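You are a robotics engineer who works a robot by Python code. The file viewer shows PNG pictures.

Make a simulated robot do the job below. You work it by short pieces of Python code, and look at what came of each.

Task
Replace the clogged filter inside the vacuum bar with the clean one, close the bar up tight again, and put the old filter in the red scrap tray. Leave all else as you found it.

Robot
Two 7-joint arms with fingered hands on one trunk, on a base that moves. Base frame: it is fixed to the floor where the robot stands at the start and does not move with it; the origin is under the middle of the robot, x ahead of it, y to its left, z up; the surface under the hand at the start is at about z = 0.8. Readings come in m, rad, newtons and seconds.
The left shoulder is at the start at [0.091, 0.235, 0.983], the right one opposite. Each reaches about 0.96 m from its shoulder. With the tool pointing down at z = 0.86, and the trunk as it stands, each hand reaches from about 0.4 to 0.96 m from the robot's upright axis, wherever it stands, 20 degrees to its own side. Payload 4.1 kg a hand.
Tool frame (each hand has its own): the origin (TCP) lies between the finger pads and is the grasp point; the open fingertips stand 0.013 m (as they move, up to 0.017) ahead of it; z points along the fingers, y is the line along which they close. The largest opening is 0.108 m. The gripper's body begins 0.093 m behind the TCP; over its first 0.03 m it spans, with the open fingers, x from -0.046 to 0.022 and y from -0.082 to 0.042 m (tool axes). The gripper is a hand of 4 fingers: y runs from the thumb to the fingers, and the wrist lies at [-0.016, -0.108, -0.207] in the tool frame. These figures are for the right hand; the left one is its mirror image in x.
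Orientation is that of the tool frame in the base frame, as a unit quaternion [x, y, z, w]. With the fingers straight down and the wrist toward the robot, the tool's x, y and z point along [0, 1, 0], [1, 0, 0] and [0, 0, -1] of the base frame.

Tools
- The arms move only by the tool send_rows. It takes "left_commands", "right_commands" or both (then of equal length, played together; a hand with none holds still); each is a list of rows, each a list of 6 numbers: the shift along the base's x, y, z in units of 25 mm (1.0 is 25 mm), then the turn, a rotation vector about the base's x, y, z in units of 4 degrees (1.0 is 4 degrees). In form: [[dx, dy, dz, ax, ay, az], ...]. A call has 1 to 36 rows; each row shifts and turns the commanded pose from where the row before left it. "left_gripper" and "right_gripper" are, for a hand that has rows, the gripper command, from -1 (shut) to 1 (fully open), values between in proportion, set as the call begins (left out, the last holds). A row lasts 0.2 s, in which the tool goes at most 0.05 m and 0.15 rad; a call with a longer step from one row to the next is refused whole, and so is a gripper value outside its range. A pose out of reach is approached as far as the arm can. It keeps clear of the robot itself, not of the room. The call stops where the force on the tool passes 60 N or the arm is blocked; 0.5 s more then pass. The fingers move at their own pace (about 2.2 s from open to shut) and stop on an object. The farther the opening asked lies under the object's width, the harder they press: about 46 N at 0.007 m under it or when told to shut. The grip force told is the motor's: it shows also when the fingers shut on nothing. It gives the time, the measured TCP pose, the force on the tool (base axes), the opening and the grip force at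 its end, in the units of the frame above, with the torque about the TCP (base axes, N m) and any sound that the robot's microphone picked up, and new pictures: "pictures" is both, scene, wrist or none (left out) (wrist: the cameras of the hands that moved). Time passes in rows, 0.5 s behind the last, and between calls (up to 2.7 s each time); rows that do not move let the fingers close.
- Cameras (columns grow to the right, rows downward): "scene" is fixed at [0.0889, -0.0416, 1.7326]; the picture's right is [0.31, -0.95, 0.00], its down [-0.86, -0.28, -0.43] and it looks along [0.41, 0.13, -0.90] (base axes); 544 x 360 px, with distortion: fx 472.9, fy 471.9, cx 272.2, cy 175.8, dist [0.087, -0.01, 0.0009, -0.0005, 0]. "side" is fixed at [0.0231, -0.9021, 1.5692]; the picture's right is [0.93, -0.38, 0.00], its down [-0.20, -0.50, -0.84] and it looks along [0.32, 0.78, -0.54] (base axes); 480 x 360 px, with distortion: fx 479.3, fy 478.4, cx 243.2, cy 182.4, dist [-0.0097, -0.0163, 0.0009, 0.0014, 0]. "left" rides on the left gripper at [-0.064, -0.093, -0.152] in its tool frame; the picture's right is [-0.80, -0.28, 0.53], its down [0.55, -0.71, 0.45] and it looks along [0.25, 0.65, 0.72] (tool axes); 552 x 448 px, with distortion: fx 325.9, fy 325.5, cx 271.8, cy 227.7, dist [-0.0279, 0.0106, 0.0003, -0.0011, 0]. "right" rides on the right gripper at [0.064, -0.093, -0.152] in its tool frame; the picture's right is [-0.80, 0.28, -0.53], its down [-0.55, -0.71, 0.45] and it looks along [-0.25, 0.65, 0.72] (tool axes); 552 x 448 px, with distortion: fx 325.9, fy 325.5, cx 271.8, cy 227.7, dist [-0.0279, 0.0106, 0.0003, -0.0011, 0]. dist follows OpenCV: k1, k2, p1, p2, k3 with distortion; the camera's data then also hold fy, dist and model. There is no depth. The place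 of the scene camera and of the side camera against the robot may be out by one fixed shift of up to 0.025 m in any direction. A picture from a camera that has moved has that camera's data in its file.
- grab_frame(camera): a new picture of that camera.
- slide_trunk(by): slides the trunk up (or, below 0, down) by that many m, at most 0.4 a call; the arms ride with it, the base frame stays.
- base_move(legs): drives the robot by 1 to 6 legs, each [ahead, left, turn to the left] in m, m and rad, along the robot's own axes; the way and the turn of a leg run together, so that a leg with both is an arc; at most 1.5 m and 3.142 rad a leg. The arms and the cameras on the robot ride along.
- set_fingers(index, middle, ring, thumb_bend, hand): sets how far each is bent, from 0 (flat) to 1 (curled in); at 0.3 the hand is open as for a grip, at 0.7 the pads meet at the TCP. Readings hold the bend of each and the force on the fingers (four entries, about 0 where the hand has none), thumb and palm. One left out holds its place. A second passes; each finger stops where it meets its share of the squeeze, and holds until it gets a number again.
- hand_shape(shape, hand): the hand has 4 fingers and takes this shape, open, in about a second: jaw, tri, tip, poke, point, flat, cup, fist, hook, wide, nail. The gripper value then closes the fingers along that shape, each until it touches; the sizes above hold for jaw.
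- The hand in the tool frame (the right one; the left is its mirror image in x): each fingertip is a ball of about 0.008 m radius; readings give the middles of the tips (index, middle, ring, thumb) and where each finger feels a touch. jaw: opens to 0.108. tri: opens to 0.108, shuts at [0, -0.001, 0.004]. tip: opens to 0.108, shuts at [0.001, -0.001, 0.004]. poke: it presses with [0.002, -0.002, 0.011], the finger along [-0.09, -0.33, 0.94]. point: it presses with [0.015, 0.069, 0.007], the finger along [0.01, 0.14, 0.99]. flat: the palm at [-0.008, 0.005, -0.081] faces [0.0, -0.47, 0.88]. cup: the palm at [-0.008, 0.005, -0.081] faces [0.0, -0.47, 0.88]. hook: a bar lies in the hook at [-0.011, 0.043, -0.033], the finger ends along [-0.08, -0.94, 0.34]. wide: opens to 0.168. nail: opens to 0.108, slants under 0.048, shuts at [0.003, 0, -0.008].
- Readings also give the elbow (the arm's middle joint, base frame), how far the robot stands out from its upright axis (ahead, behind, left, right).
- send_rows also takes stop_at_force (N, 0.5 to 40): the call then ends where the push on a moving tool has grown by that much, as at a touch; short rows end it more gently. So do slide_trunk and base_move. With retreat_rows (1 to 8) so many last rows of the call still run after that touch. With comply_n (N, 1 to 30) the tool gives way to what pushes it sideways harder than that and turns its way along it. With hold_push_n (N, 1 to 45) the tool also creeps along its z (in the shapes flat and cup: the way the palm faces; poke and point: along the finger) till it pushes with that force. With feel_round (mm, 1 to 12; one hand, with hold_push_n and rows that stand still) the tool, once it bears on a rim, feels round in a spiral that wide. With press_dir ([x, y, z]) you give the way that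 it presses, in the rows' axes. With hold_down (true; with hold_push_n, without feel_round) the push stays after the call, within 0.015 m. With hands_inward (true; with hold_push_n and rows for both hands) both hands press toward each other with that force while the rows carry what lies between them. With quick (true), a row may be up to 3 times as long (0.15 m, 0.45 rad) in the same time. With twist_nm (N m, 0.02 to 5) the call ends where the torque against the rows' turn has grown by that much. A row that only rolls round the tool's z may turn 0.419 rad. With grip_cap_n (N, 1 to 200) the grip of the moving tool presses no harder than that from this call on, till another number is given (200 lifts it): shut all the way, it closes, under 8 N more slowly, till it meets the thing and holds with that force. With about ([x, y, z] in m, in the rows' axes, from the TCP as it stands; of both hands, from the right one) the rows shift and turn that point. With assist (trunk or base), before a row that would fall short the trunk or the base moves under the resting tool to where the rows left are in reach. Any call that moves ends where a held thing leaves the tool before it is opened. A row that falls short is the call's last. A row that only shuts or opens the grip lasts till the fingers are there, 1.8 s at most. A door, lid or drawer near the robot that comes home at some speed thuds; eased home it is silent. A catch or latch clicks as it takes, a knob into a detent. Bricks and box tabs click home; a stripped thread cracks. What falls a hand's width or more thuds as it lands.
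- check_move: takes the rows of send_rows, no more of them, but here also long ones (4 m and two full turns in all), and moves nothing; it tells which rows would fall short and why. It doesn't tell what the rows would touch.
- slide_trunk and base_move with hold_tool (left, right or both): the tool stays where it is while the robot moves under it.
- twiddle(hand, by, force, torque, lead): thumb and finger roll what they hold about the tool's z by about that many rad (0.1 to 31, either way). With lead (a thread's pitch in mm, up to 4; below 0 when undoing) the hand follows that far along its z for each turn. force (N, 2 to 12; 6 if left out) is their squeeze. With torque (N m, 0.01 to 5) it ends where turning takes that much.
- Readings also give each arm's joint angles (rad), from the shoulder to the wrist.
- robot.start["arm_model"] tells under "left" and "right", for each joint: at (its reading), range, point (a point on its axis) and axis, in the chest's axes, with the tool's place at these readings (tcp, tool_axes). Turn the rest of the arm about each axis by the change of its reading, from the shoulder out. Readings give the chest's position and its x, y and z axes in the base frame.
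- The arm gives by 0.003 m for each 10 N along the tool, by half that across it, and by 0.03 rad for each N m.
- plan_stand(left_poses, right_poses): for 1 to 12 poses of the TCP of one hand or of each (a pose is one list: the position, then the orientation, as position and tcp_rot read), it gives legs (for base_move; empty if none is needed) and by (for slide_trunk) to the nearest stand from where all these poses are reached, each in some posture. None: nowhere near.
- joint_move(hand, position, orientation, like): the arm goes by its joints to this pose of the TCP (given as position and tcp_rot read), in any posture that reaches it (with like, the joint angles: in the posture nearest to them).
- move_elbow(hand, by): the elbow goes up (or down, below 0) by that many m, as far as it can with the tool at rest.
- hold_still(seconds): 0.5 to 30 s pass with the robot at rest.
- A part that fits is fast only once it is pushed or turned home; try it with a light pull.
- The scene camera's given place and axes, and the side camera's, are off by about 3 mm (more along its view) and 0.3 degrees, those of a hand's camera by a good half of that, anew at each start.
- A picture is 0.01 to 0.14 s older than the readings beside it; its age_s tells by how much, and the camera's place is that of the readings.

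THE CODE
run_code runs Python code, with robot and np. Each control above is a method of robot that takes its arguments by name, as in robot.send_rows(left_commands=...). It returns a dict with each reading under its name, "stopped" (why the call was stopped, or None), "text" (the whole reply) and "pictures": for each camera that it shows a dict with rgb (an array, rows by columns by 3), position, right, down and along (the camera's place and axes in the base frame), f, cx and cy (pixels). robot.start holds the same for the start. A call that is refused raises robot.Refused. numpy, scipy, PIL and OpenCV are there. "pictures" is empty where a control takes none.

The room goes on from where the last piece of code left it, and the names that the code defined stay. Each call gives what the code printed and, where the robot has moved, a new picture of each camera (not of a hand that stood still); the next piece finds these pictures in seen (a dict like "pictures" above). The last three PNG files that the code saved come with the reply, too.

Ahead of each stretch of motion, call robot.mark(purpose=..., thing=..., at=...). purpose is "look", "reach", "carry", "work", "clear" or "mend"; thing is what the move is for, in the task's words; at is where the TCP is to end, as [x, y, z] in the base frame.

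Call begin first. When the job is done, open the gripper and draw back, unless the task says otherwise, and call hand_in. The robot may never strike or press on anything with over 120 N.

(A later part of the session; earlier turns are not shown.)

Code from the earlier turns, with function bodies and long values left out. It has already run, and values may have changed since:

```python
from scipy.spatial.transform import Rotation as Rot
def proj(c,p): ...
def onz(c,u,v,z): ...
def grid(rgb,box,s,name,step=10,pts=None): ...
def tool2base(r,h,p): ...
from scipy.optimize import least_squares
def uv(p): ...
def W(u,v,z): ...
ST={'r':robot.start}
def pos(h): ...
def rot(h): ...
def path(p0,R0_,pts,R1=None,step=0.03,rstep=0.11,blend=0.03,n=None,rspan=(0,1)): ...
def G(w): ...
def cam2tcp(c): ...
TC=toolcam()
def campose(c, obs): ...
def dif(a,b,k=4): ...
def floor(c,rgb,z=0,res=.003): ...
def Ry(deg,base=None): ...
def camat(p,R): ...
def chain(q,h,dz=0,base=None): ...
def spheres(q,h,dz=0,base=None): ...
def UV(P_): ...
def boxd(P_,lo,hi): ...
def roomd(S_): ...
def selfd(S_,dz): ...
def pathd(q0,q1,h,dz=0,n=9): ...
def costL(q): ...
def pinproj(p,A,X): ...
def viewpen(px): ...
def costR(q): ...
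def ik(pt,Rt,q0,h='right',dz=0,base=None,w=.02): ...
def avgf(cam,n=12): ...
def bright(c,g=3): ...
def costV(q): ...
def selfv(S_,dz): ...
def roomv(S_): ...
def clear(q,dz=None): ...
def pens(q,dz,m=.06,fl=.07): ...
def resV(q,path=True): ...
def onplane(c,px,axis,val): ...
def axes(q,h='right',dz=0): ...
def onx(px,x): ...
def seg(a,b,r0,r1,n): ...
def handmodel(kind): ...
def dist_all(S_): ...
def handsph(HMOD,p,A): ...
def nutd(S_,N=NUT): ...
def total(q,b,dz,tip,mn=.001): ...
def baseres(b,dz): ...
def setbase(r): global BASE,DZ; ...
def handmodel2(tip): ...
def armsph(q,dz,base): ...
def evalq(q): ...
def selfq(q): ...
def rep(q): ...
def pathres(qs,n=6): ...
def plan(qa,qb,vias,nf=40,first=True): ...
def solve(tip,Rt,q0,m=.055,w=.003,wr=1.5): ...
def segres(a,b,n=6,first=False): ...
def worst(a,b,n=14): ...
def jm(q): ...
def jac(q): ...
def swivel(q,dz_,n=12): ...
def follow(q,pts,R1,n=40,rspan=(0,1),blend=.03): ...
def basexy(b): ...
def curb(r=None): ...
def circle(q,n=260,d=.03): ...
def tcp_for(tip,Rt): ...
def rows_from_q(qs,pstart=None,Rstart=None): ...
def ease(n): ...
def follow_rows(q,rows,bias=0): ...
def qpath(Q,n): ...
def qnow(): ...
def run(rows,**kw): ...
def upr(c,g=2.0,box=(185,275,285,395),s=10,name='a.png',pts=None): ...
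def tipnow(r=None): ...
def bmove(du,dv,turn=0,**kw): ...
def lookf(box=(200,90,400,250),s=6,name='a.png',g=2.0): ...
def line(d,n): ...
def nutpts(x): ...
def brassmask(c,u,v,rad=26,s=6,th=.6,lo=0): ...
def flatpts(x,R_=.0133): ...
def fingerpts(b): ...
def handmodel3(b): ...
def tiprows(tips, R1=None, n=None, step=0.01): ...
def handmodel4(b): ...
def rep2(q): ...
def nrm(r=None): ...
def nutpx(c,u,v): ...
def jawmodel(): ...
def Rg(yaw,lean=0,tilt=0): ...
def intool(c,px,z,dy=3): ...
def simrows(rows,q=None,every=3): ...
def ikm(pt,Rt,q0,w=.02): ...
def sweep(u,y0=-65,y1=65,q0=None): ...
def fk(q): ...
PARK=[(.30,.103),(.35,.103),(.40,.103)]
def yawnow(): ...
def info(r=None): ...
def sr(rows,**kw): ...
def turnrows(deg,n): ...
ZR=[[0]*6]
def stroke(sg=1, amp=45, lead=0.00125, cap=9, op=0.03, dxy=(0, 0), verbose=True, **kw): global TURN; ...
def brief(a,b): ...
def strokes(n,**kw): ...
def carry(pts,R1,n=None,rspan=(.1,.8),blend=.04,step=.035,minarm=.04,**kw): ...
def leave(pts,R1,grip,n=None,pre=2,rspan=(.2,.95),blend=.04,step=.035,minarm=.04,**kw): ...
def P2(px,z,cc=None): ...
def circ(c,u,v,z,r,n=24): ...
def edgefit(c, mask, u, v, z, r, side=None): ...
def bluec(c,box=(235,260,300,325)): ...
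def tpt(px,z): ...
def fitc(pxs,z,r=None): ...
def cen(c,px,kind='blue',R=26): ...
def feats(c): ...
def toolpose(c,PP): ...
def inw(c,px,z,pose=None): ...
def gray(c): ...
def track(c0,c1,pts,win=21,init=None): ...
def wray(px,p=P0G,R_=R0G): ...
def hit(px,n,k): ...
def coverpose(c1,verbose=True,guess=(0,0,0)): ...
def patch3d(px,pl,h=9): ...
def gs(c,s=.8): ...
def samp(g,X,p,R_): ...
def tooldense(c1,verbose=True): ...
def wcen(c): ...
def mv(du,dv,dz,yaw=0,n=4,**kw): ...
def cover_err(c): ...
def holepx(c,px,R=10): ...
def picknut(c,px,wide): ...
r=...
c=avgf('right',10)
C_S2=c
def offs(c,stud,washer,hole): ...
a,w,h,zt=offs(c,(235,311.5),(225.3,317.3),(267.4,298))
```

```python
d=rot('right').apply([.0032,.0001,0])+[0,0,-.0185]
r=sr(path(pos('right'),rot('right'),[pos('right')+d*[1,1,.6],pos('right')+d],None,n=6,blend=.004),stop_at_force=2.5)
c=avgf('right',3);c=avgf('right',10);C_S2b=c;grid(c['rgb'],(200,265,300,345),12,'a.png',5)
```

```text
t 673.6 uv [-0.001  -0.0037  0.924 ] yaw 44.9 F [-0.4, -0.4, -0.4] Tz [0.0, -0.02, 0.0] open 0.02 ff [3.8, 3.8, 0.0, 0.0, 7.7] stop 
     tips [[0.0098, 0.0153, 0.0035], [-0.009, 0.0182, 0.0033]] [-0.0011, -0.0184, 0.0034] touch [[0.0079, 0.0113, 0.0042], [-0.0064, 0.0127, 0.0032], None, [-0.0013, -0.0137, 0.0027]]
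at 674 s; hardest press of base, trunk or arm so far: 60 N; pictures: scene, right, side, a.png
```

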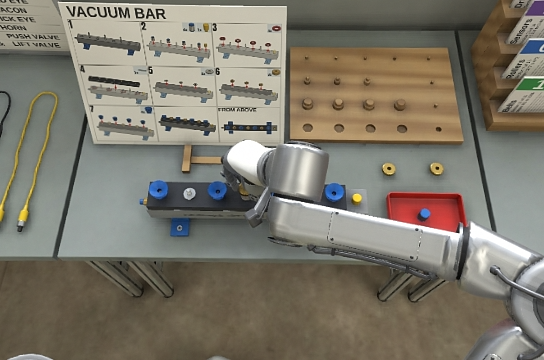

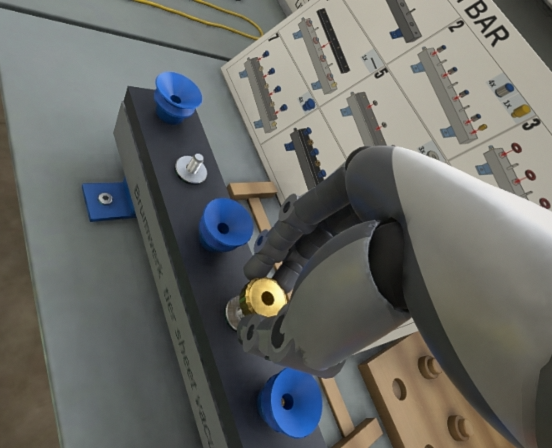

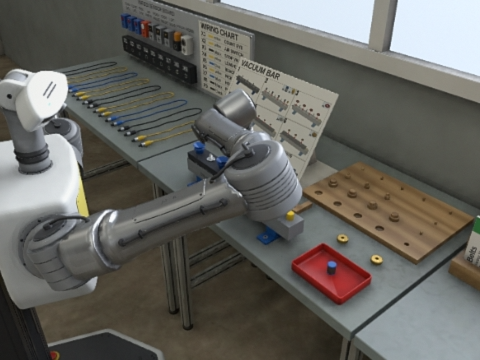

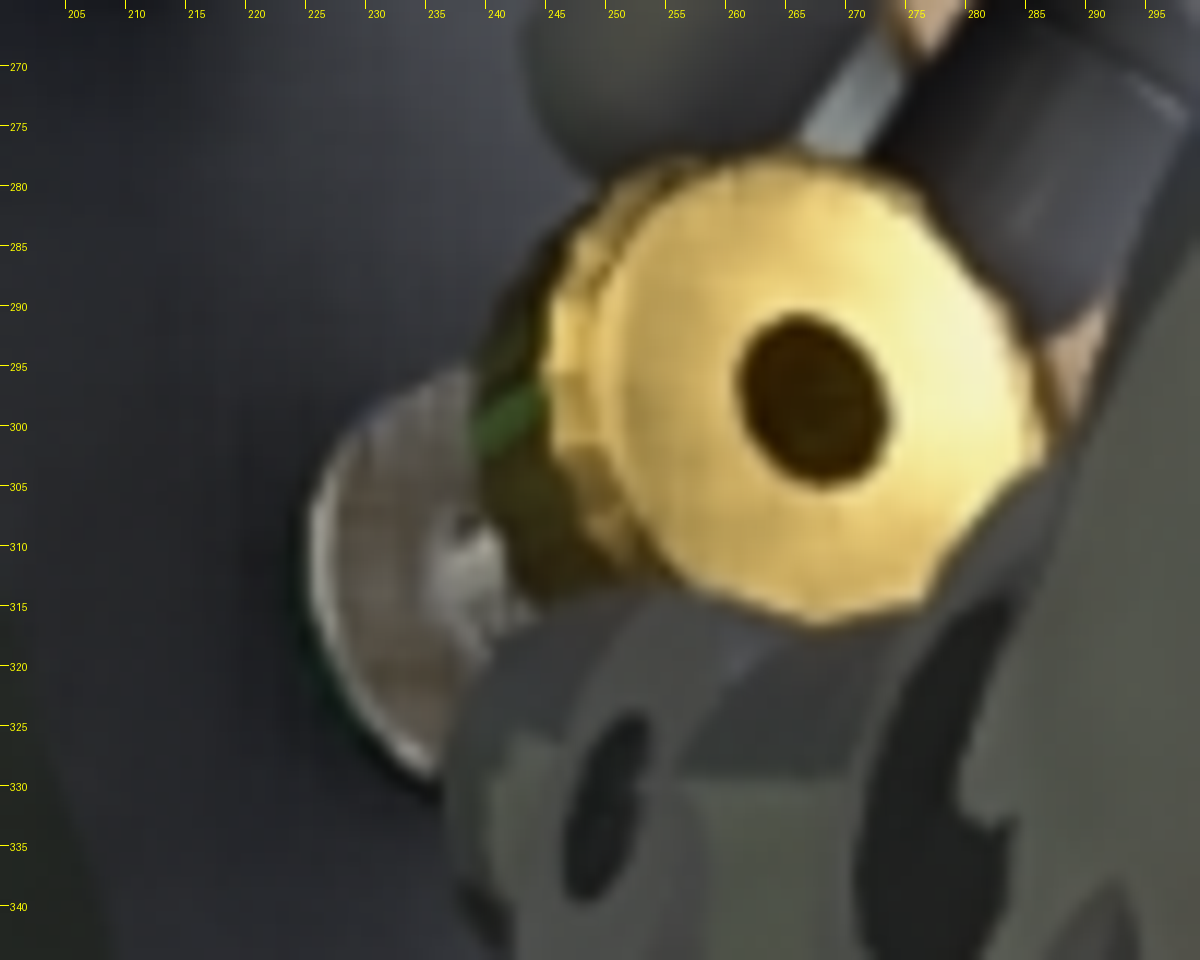

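```python
f0=fitc([(224.5,299.5),(213,304.5),(208.5,317),(213,330),(226,335.2),(235,332),(241.5,316),(236,305)],zt-.8925);print(f0)
zt2=(uv(cam2tcp(c)[0])[2]+uv(pos('right'))[2])/2;print(zt2,zt-.0185,uv(cam2tcp(c)[0]))
wp=[(238,294.7),(230,299),(225.5,307),(225.2,313),(228,322),(235.5,329.5)]
for z in(zt2,zt-.0185): print(fitc(wp,z-.8925,f0[0][2]))
# relative tool shift from fixed features (cups, left stud)
def relshift(c0,c1,pts):
    p0,R0=cam2tcp(c0);p1,R1=cam2tcp(c1);X=[]
    for px,z in pts: X.append(onz(c0,px[0],px[1]-3,z))
    X=np.array(X);ini=proj(TC,R1.inv().apply(X-p1))+[0,3]
    q,e=track(c0,c1,[p for p,_ in pts],25,init=ini)
    f=lambda x:np.r_[(proj(TC,(Rot.from_rotvec(x[3:])*R1).inv().apply(X-p1-x[:3]))+[0,3]-q).ravel(),x[3:]/.002*.2]
    s=least_squares(f,np.zeros(6),loss='soft_l1',f_scale=.3,x_scale=[.001]*3+[.003]*3);print('res',np.abs(s.fun).round(1))
    return p1+s.x[:3],Rot.from_rotvec(s.x[3:])*R1
FP=[((207,237),.905),((178,179),.895),((265,401),.905),((98,207),.807),((166,112),.905),((228,197),.815),((416,367),.835)]
p1,R1=relshift(C_S2,c,FP);S=onz(C_S2,235,311.5-3,.907+uv(cam2tcp(C_S2)[0])[2]-zt);print('stud in tool now',R1.inv().apply(S-p1).round(4))
```

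```text
(array([ 0.0025, -0.0005,  0.0122]), np.float64(0.0005))
0.923346081623236 0.9228572840559083 [ 0.0007 -0.0035  0.9227]
(array([-0.0016, -0.0005,  0.01  ]), np.float64(0.0002))
(array([-0.0014, -0.0008,  0.01  ]), np.float64(0.0002))
res [0.  0.2 0.  0.2 0.  0.1 0.  0.3 0.1 0.1 0.1 0.2 0.2 0.1 0.  0.4 0.1]
stud in tool now [-0.0016 -0.0004  0.0168]
at 674 s; hardest press of base, trunk or arm so far: 60 N; pictures: none, as the robot has not moved
```

```python
d=rot('right').apply([-.0004,.0001,0])
r=sr([np.r_[d/.025+[0,0,-.05],0,0,0].tolist()]+line((0,0,-.014),11),stop_at_force=2.5)
c=avgf('right',3);c=avgf('right',10);grid(c['rgb'],(215,265,300,335),12,'a.png',5)
```

```text
t 675.2 uv [-0.0007 -0.0038  0.9209] yaw 44.9 F [-1.0, -0.4, -0.7] Tz [0.02, 0.01, 0.02] open 0.0198 ff [4.0, 3.6, 0.1, 0.0, 8.2] stop stopped in row 5 (right hand): the force on the tool changed by as muc
     tips [[0.0098, 0.0153, 0.0035], [-0.009, 0.0182, 0.0033]] [-0.0011, -0.0184, 0.0034] touch [[0.0072, 0.0115, 0.004], [-0.0067, 0.013, 0.0033], None, [-0.0012, -0.0134, 0.0035]]
at 675 s; hardest press of base, trunk or arm so far: 60 N; pictures: scene, right, side, a.png
```

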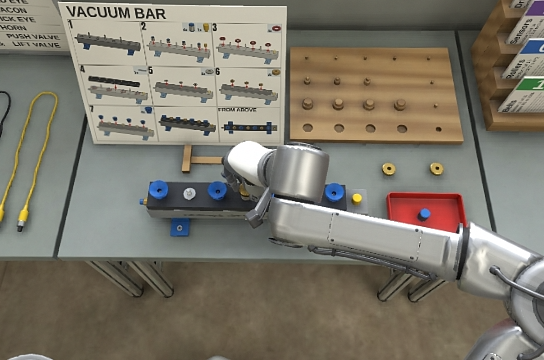

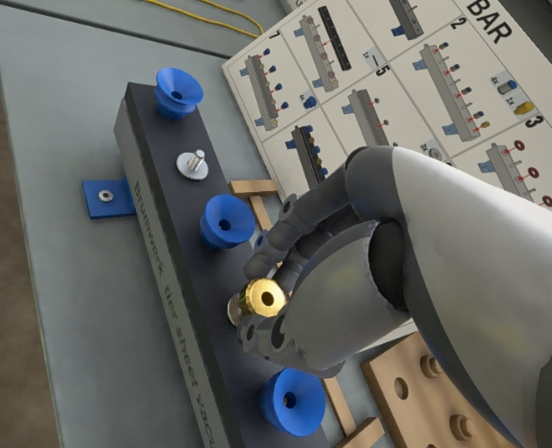

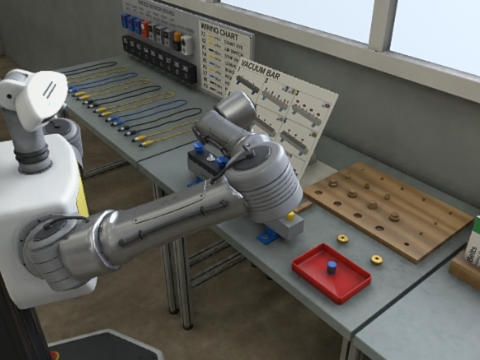

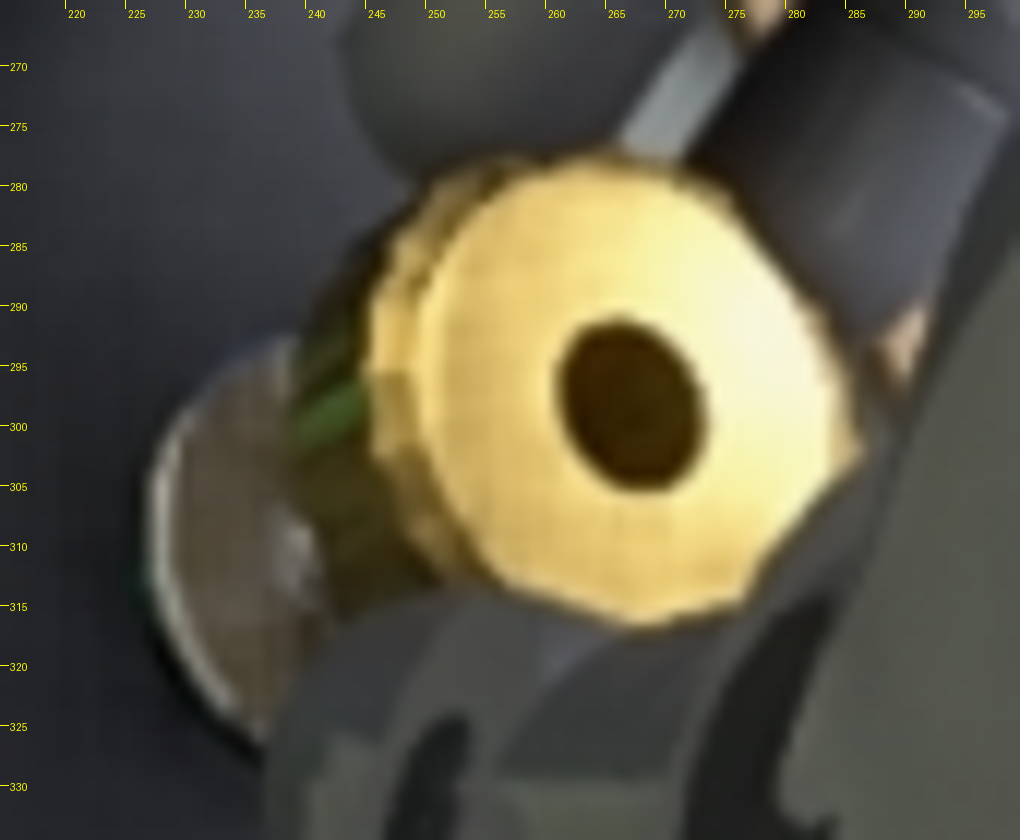

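```python
robot.mark(purpose='work',thing='start the middle nut on its stud',at=list(W(0,-.003,.912)))
r=sr(ZR*4,right_gripper=-1,grip_cap_n=18,hold_push_n=5,feel_round=2)
print(r['text'][-500:])
c=avgf('right',3);c=avgf('right',10);grid(c['rgb'],(215,265,300,335),12,'a.png',5)
```

```text
t 693.3 uv [-0.0004 -0.004   0.9137] yaw 44.9 F [-0.5, -0.9, 2.7] Tz [0.04, -0.01, -0.03] open 0.0184 ff [9.2, 9.4, 0.0, 0.1, 17.7] stop 
     tips [[0.0099, 0.0139, 0.0046], [-0.0098, 0.0165, 0.0023]] [-0.0011, -0.0184, 0.0034] touch [[0.0074, 0.0096, 0.0045], [-0.0069, 0.0122, 0.0045], None, [-0.0008, -0.0147, 0.003]]
ht_elbow: [0.2873, -0.3181, 1.1491]
right joints allow a turn about the tool's z of: [2.793, -3.316]
the right tool went since the first touch: [0.0001, -0.0003, -0.0005]
trunk travel left (down, up): [-0.479, 0.461]
robot x, y, heading: [-0.1215, 0.0566, -0.051]
stands out: [0.576, 0.289, 0.605, 0.421]
chest position: [-0.1146, 0.0583, 0.972]
chest axes: [[0.9988, -0.0487, -0.0012], [0.0487, 0.9988, -0.0011], [0.0012, 0.001, 1.0]]
hardest press of base, trunk or arm so far: 60 N
stops so far: 1
at 693 s; hardest press of base, trunk or arm so far: 60 N; pictures: scene, right, side, a.png
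```

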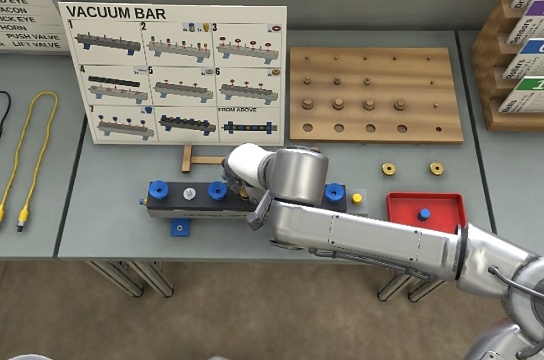

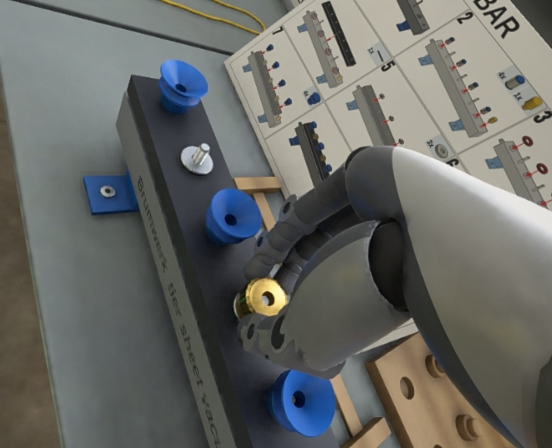

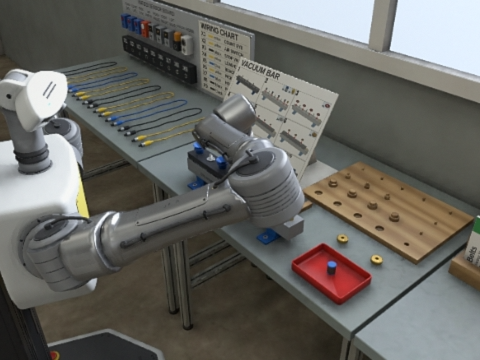

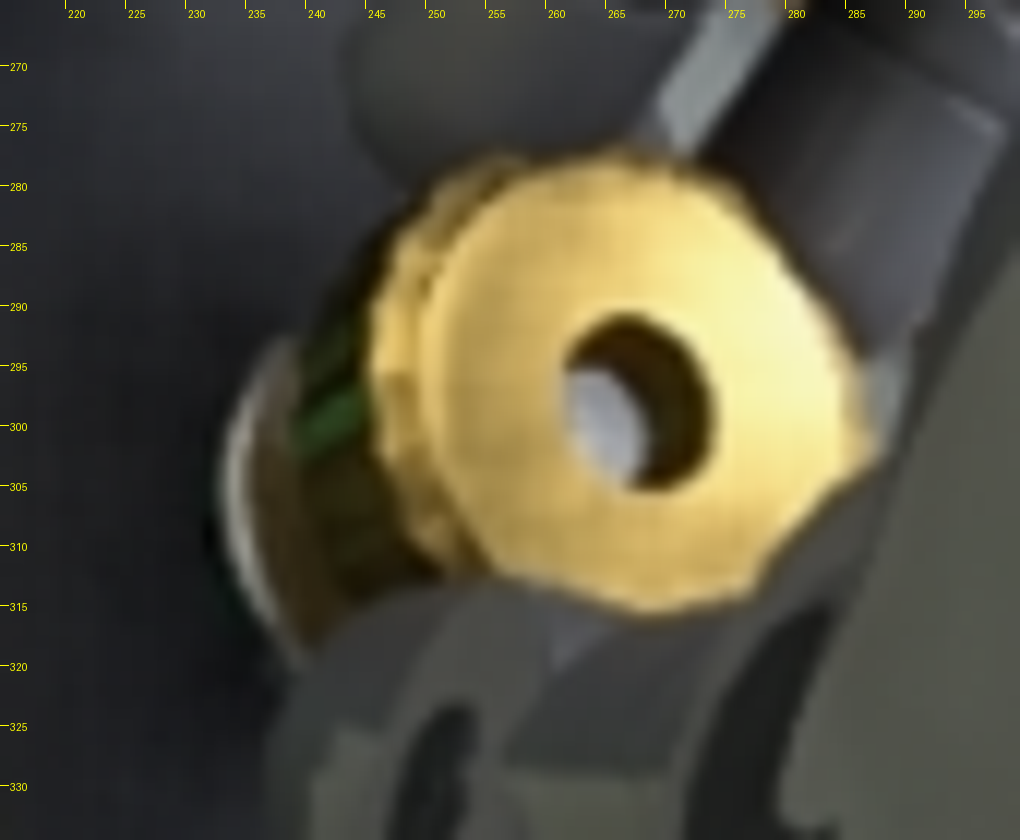

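```python
robot.mark(purpose='work',thing='screw the middle nut down',at=list(W(0,-.003,.907)))
r=sr(turnrows(-90,8),grip_cap_n=12,hold_push_n=3,twist_nm=.15)
YC=[-45.];TURN=90.
print(r['text'][-300:])
c=avgf('right',3);c=avgf('right',10);grid(c['rgb'],(215,265,300,335),12,'a.png',5)
```

```text
t 695.4 uv [-0.0006 -0.0022  0.9133] yaw -45.1 F [1.8, 0.8, 1.8] Tz [-0.03, -0.05, 0.05] open 0.0188 ff [8.0, 6.3, 0.0, 0.0, 11.0] stop 
     tips [[0.0102, 0.0158, 0.0056], [-0.0098, 0.0165, 0.0023]] [-0.0011, -0.0184, 0.0034] touch [[0.0071, 0.0114, 0.0047], [-0.0062, 0.0128, 0.0043], None, [0.0006, -0.0134, 0.0034]]
[-0.479, 0.461]
robot x, y, heading: [-0.1215, 0.0566, -0.051]
stands out: [0.571, 0.289, 0.606, 0.306]
chest position: [-0.1142, 0.0597, 0.9732]
chest axes: [[0.9988, -0.0488, -0.0016], [0.0488, 0.9988, -0.0021], [0.0017, 0.002, 1.0]]
hardest press of base, trunk or arm so far: 60 N
stops so far: 1
at 695 s; hardest press of base, trunk or arm so far: 60 N; pictures: scene, right, side, a.png
```

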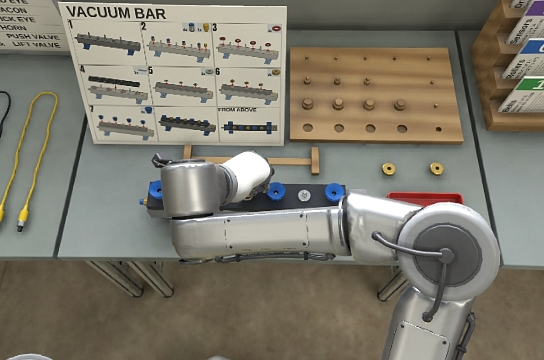

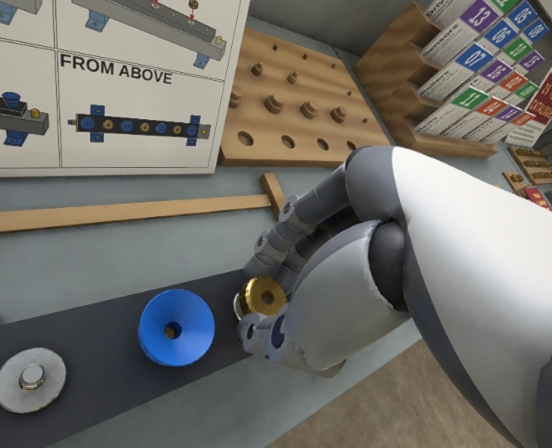

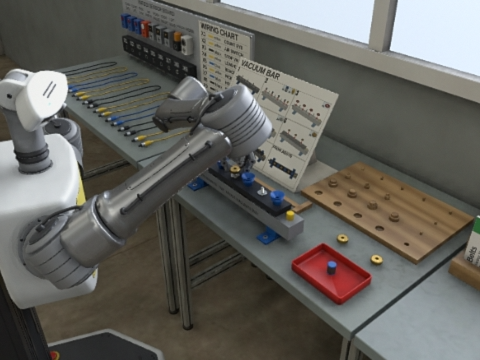

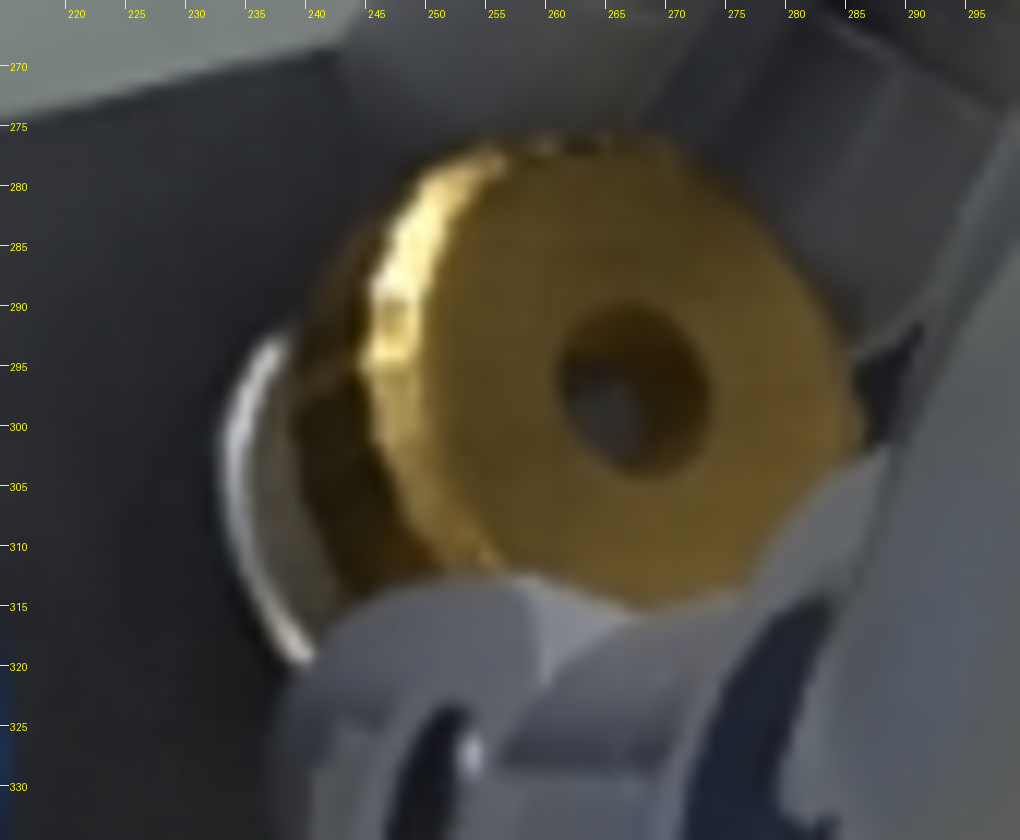

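```python
strokes(5,sg=-1,twist_nm=.12)
c=avgf('right',3);c=avgf('right',10);grid(bright(c,1.3),(215,265,300,335),12,'a.png',5)
```

```text
180 open: [0.2, -0.3, 0.2] 0.1 0.0299 | grip: [ 0.0005 -0.0028  0.911 ] [1.9, 1.7, 0.4] 0.05 0.0201 [0.0044, 0.0038, None, 0.0033] None
270 open: [-1.0, 0.4, 0.0] 0.1 0.0298 | grip: [ 0.     -0.0012  0.9114] [2.2, -1.6, 1.2] 0.03 0.0208 [0.0046, 0.0042, None, 0.0037] None
360 open: [-0.4, 0.4, -0.9] 0.1 0.0306 | grip: [-0.0005 -0.0041  0.9102] [3.5, -0.4, -0.3] 0.01 0.0205 [0.0049, 0.0055, None, 0.0034] None
450 open: [-0.4, -0.1, 0.1] 0.1 0.0302 | grip: [-0.0005 -0.0034  0.9108] [3.1, 1.6, -1.0] 0.04 0.0215 [0.0044, 0.0034, None, 0.0031] None
540 open: [-0.1, 0.3, -0.2] 0.1 0.0305 | grip: [-0.0007 -0.0025  0.9104] [2.8, 2.0, 0.3] 0.03 0.0185 [0.0034, 0.0041, None, 0.0033] None
at 723 s; hardest press of base, trunk or arm so far: 60 N; pictures: scene, side, a.png
```

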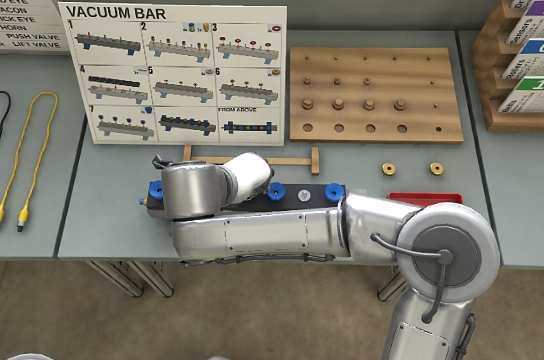

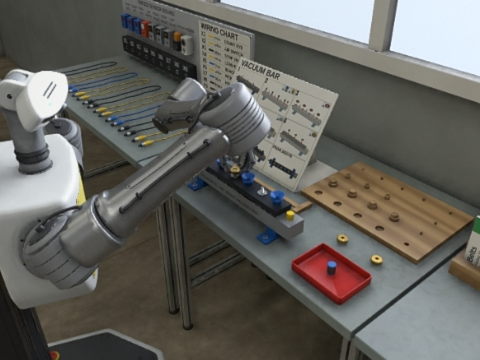

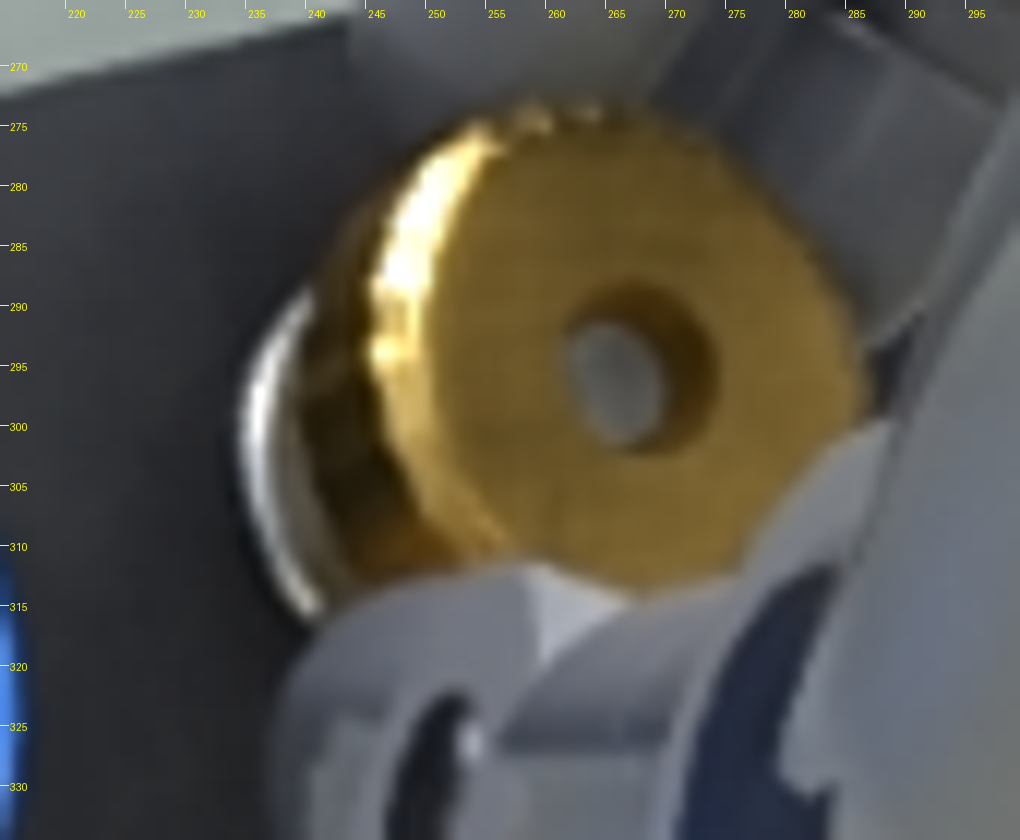

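```python
print(YC,TURN,yawnow(),uv(pos('right')))
print(PARK)
```

```text
[-45] 540.0 -45.1052035314469 [-0.0007 -0.0025  0.9104]
[(0.3, 0.103), (0.35, 0.103), (0.4, 0.103)]
at 723 s; hardest press of base, trunk or arm so far: 60 N; pictures: none, as the robot has not moved
```

```python
robot.mark(purpose='work',thing='screw the middle nut down',at=W(0,-.003,.907).tolist())
ok=strokes(6,sg=-1,twist_nm=.12);print(ok,TURN,uv(pos('right')),yawnow())
c=avgf('right',4);grid(bright(c['rgb']),(200,255,330,345),6,'a.png',10)
```

```text
630 open: [0.7, 1.0, -0.1] 0.1 0.0307 | grip: [-0.0001 -0.0024  0.9103] [2.7, -0.8, -0.5] 0.02 0.0189 [0.0041, 0.0037, None, 0.0026] None
720 open: [-0.7, -0.9, 0.0] 0.0 0.0286 | grip: [-0.0016 -0.0025  0.9095] [2.7, -0.4, 0.6] 0.03 0.0185 [0.0047, 0.0035, None, 0.0035] None
810 open: [0.4, -0.1, -0.9] 0.0 0.0291 | grip: [-0.     -0.0029  0.9081] [1.8, 1.7, 0.7] 0.07 0.0193 [0.004, 0.0034, None, 0.0028] None
900 open: [-0.5, 0.6, 0.9] 0.1 0.0288 | grip: [-0.0005 -0.0023  0.9098] [2.5, -2.2, -1.6] 0.01 0.0184 [0.0051, 0.0048, None, 0.0033] None
990 open: [0.1, -0.8, 1.1] 0.3 0.0314 | grip: [ 0.0002 -0.0021  0.9071] [2.8, 0.3, -2.3] -0.02 0.0221 [0.0039, 0.0041, None, 0.0025] None
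1080 open: [0.2, 0.9, 0.5] 0.1 0.0281 | grip: [-0.0007 -0.0025  0.9076] [2.0, 1.5, -0.1] 0.03 0.0184 [0.0048, 0.0044, None, 0.0032] None
True 1080.0 [-0.0007 -0.0025  0.9076] -45.105096103467936
Traceback (most recent call last):
  File "code195", line 3, in <module>
    c=avgf('right',4);grid(bright(c['rgb']),(200,255,330,345),6,'a.png',10)
                           ~~~~~~^^^^^^^^^^
  File "code29", line 5, in bright
    def bright(c,g=3): return np.clip(c['f32']*g,0,255).astype(np.uint8)
                                      ~^^^^^^^
IndexError: only integers, slices (`:`), ellipsis (`...`), numpy.newaxis (`None`) and integer or boolean arrays are valid indices
at 757 s; hardest press of base, trunk or arm so far: 60 N; pictures: scene, side
```

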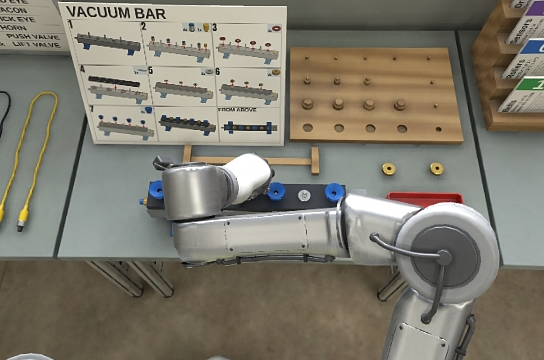

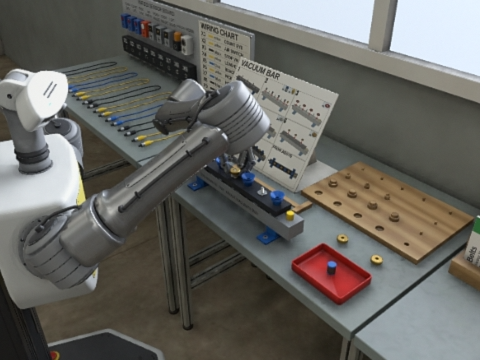

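```python
c=avgf('right',4);grid(c['rgb'],(200,255,330,345),6,'a.png',10)
```

```text
at 757 s; hardest press of base, trunk or arm so far: 60 N; pictures: a.png
```

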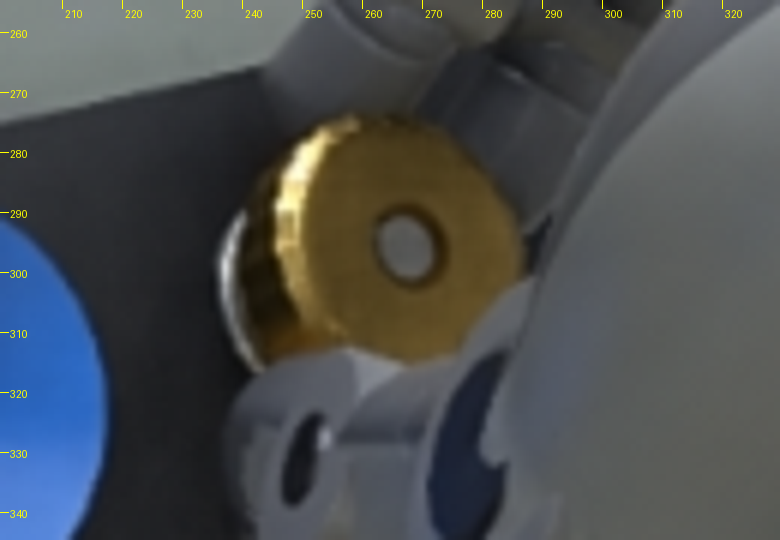

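```python
ok=strokes(5,sg=-1,twist_nm=.12,cap=12);print(ok,TURN,uv(pos('right')),yawnow())
c=avgf('right',4);grid(c['rgb'],(200,255,330,345),6,'a.png',10)
```

```text
1170 open: [-0.1, 0.2, -0.3] 0.1 0.0299 | grip: [-0.0003 -0.0026  0.9076] [2.7, 0.6, -1.2] 0.05 0.0193 [0.0038, 0.0039, None, 0.0023] None
1260 open: [-0.1, -0.2, -0.1] 0.1 0.0295 | grip: [-0.0016 -0.0025  0.9074] [2.9, 1.3, 0.3] 0.03 0.0185 [0.005, 0.0045, None, 0.0027] None
1350 open: [-0.5, -0.1, 0.2] 0.0 0.0287 | grip: [-0.0014 -0.0032  0.9072] [4.2, 1.1, 0.3] 0.0 0.0194 [0.0052, 0.0052, None, 0.0031] None
1440 open: [-0.2, 0.5, 0.3] 0.1 0.0297 | grip: [-0.0014 -0.003   0.9068] [3.0, -0.2, 0.5] 0.05 0.0201 [0.0045, 0.0039, None, 0.0025] None
1530 open: [-0.4, 0.1, -0.1] 0.1 0.029 | grip: [-0.0027 -0.0018  0.9075] [1.7, 3.6, -0.5] 0.02 0.0193 [0.0034, 0.0037, None, 0.0024] stopped in row 8 (right hand): the torque grew by the amount asked; the commanded pose is now the measured one
CHECK
False 1530.0 [-0.0027 -0.0018  0.9075] -42.529447519219396
at 786 s; hardest press of base, trunk or arm so far: 60 N; pictures: scene, side, a.png
```

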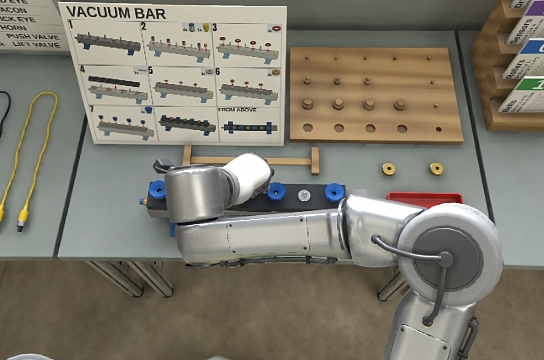

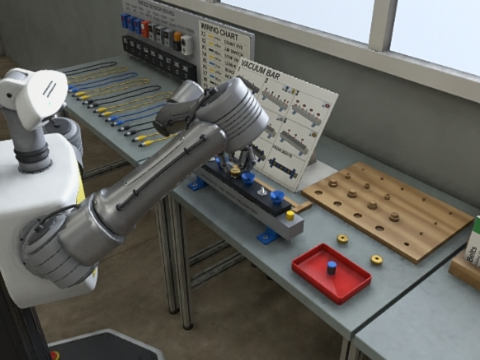

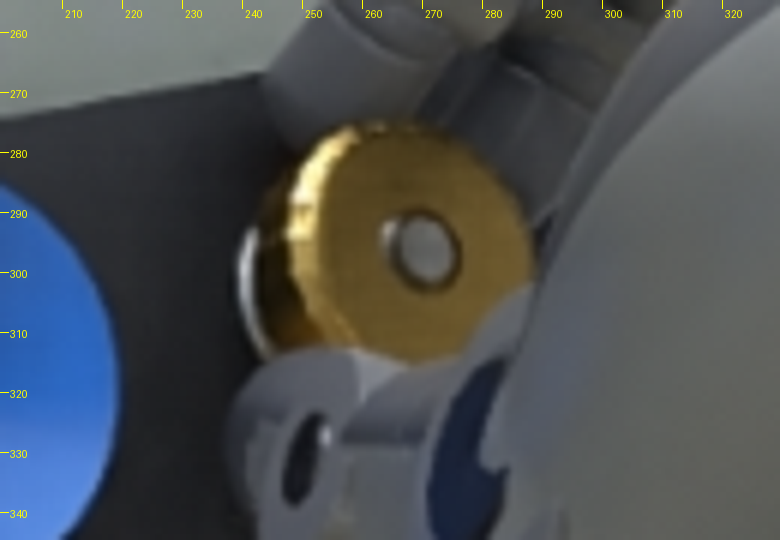

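```python
def snug(tgt,cap=22,tw=.22,deg=60,n=10,y0=45):
    p=uv(pos('right'));d=np.array(tgt)-p
    rr=turnrows(y0-yawnow(),6)
    r=sr([[0]*6]+line(d,1)+rr,right_gripper=G(.030))
    if r['stopped']: return r
    c=avgf('right',4);grid(c['rgb'],(200,255,330,345),6,'a.png',10)
    r=sr(ZR*3+[[0,0,0,0,0,-deg/n/4]]*n,right_gripper=-1,grip_cap_n=cap,twist_nm=tw)
    YC[0]=yawnow();print('yaw',YC[0],'torque',r['right_wrist_torque'],r['right_finger forces']);print(r['text'][:400])
    c=avgf('right',4);grid(c['rgb'],(200,255,330,345),6,'b.png',10)
    return r
r=snug((-.0006,-.0026,.9066))
```

```text
t 789.0 uv [ 0.0013 -0.0033  0.9057] yaw 45.2 F [0.5, -0.3, 0.7] Tz [-0.01, -0.01, -0.02] open 0.0293 ff [0.1, 0.1, 0.1, 0.1, 0.0] stop 
     tips [[0.01, 0.0235, 0.0041], [-0.0085, 0.0218, 0.0043]] [-0.0014, -0.0229, 0.0032] touch None
t 791.8 uv [ 0.0007 -0.0032  0.906 ] yaw 17.9 F [-1.7, 2.2, -0.5] Tz [0.02, -0.01, 0.14] open 0.0195 ff [12.3, 11.5, 0.1, 0.0, 20.1] stop stopped in row 9 (right hand): the torque grew by the amount asked; th
     tips [[0.0099, 0.0158, 0.0037], [-0.0084, 0.0177, 0.0045]] [-0.0002, -0.0182, 0.0027] touch [[0.0067, 0.0131, 0.0039], [-0.0072, 0.0127, 0.0035], None, [-0.0001, -0.0115, 0.0024]]
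yaw 17.864426723156896 torque [0.02, -0.01, 0.14] [12.3, 11.5, 0.1, 0.0, 20.1, 0.1]
t: 791.8
left_position: [-0.0844, 0.5342, 1.4151]
left_tcp_rot: [0.288, 0.789, 0.459, 0.289]
left_force: [0.3, 0.6, -0.2]
left_wrist_torque: [-0.03, 0.0, 0.0]
left_opening: 0.1077
left_finger_force: 0.0
left_shape: jaw
left_bend: [0.3, 0.3, 0.3, 0.3]
left_finger forces: [0.0, 0.0, 0.0, 0.0, 0.0, 0.0]
left_fingertips: [[-0.0088, 0.0604, 0.0039], [0.0098, 0.0617, 0.0042], [0.0277, 0.0609, 0.0001], [
at 792 s; hardest press of base, trunk or arm so far: 60 N; pictures: scene, right, side, a.png, b.png
```

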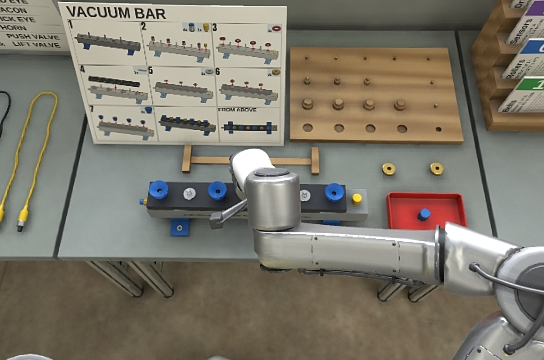

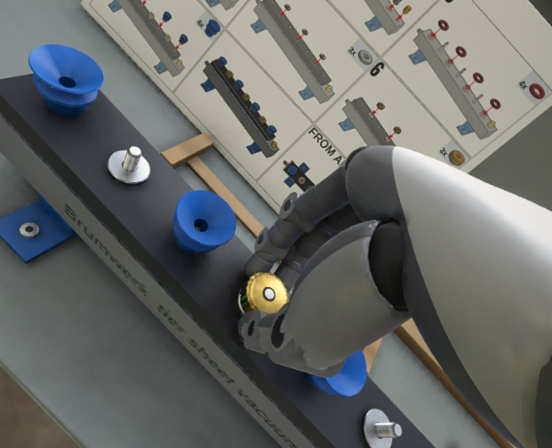

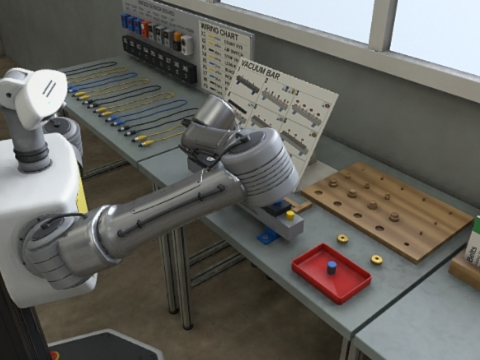

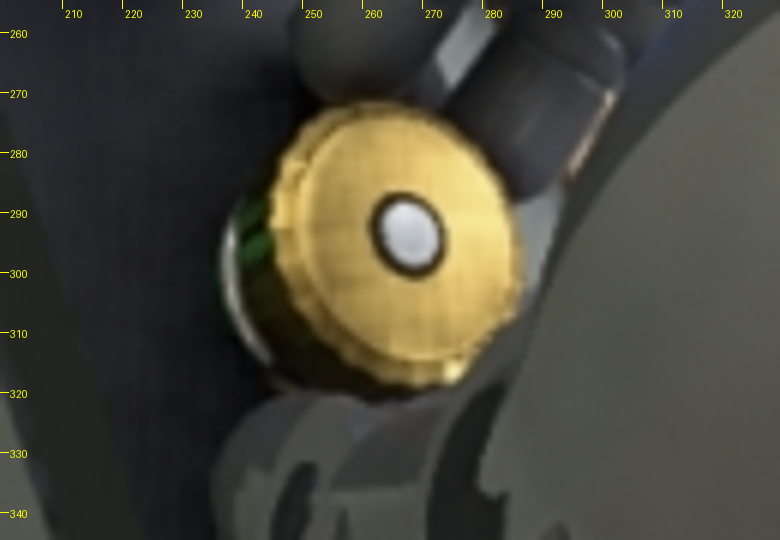

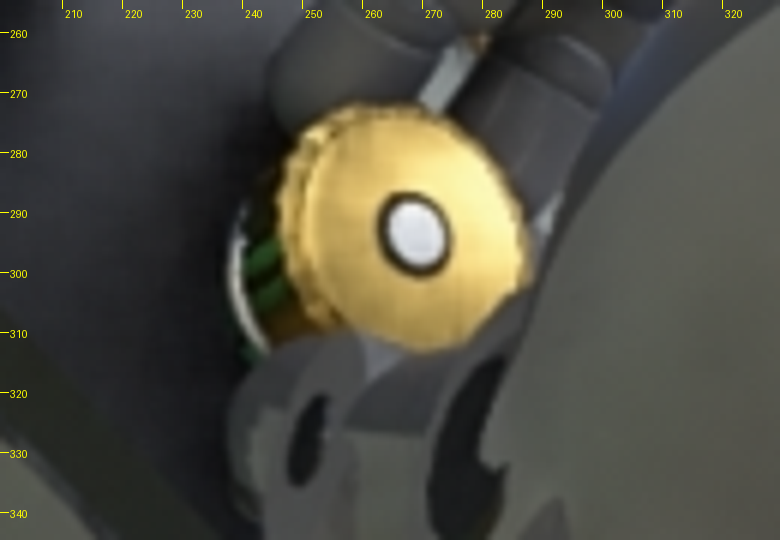

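```python
robot.mark(purpose='reach',thing='second nut parked on the table',at=W(.297,.100,.814).tolist())
r=leave([(0.0,-.003,.963),(.22,.05,.963),(.297,.100,.91),(.297,.100,.853)],Rg(0),G(.034),n=20,blend=.035,rspan=(.3,.9))
c=avgf('right',2);c=avgf('right',6);grid(c['rgb'],(180,230,330,350),5,'a.png',10)
```

```text
t 797.4 uv [0.2979 0.0985 0.8516] yaw -0.1 F [0.0, -0.7, 0.5] Tz [0.02, 0.01, -0.01] open 0.0363 ff [0.0, 0.1, 0.0, 0.0, 0.0] stop 
     tips [[0.0095, 0.0247, 0.0037], [-0.0095, 0.0251, 0.0044]] [-0.002, -0.0262, 0.0022] touch None
     elbow [ 0.47 -0.31  1.11] [ 1.71  1.09 -1.65  1.88  1.26 -0.86  1.  ]
at 797 s; hardest press of base, trunk or arm so far: 60 N; pictures: scene, right, side, a.png
```

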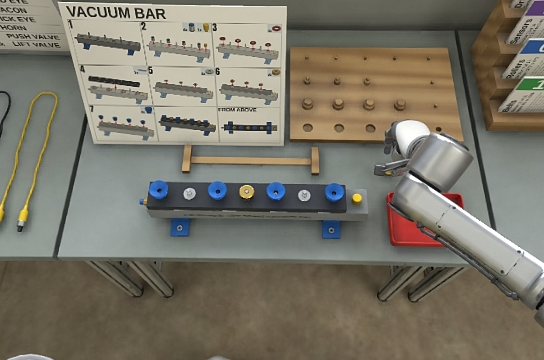

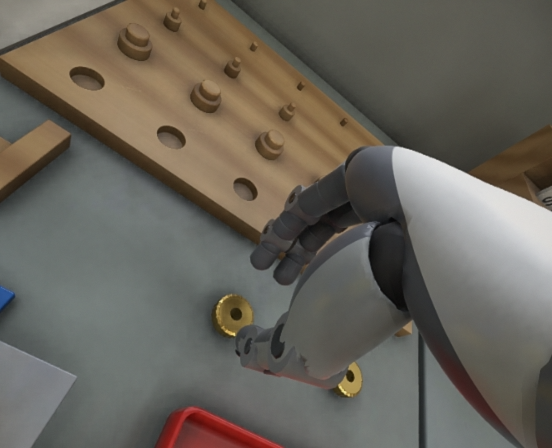

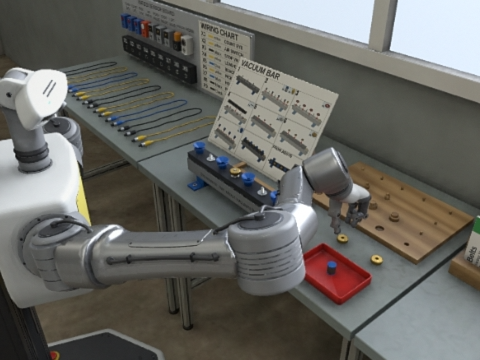

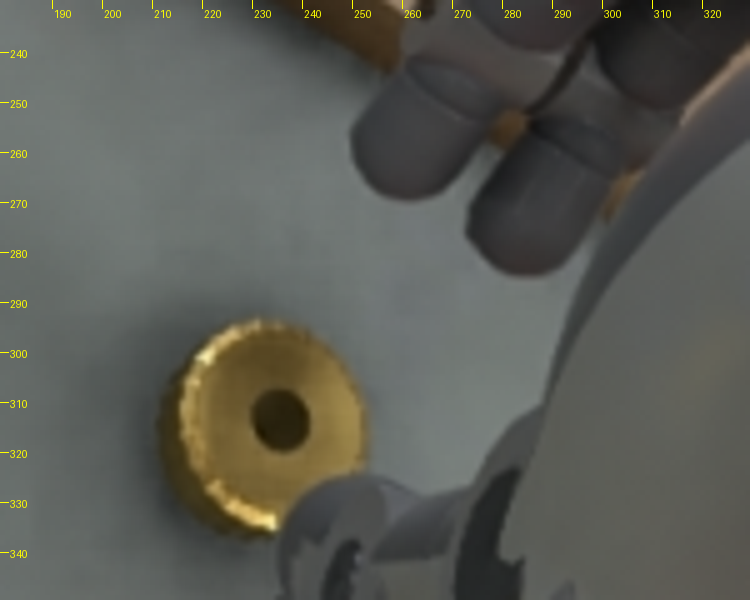

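```python
hp=holepx(c,(236,314));print(hp)
c=picknut(c,hp,False);grid(c['rgb'],(200,255,330,345),6,'a.png',10)
```

```text
[236.  313.2]
[-0.0001  0.0008  0.0386] [0.2973 0.0996 0.8142] [0.2973 0.0989 0.8528]
t 799.6 uv [0.2968 0.1008 0.8149] yaw -0.1 F [-0.8, 0.3, -0.1] Tz [-0.03, 0.02, -0.01] open 0.0377 ff [0.1, 0.1, 0.0, 0.1, 0.0] stop 
     tips [[0.0095, 0.0267, 0.0035], [-0.009, 0.0258, 0.0042]] [-0.002, -0.0262, 0.0022] touch None
hole [266.4 301.4]
at 800 s; hardest press of base, trunk or arm so far: 60 N; pictures: scene, right, side, a.png
```

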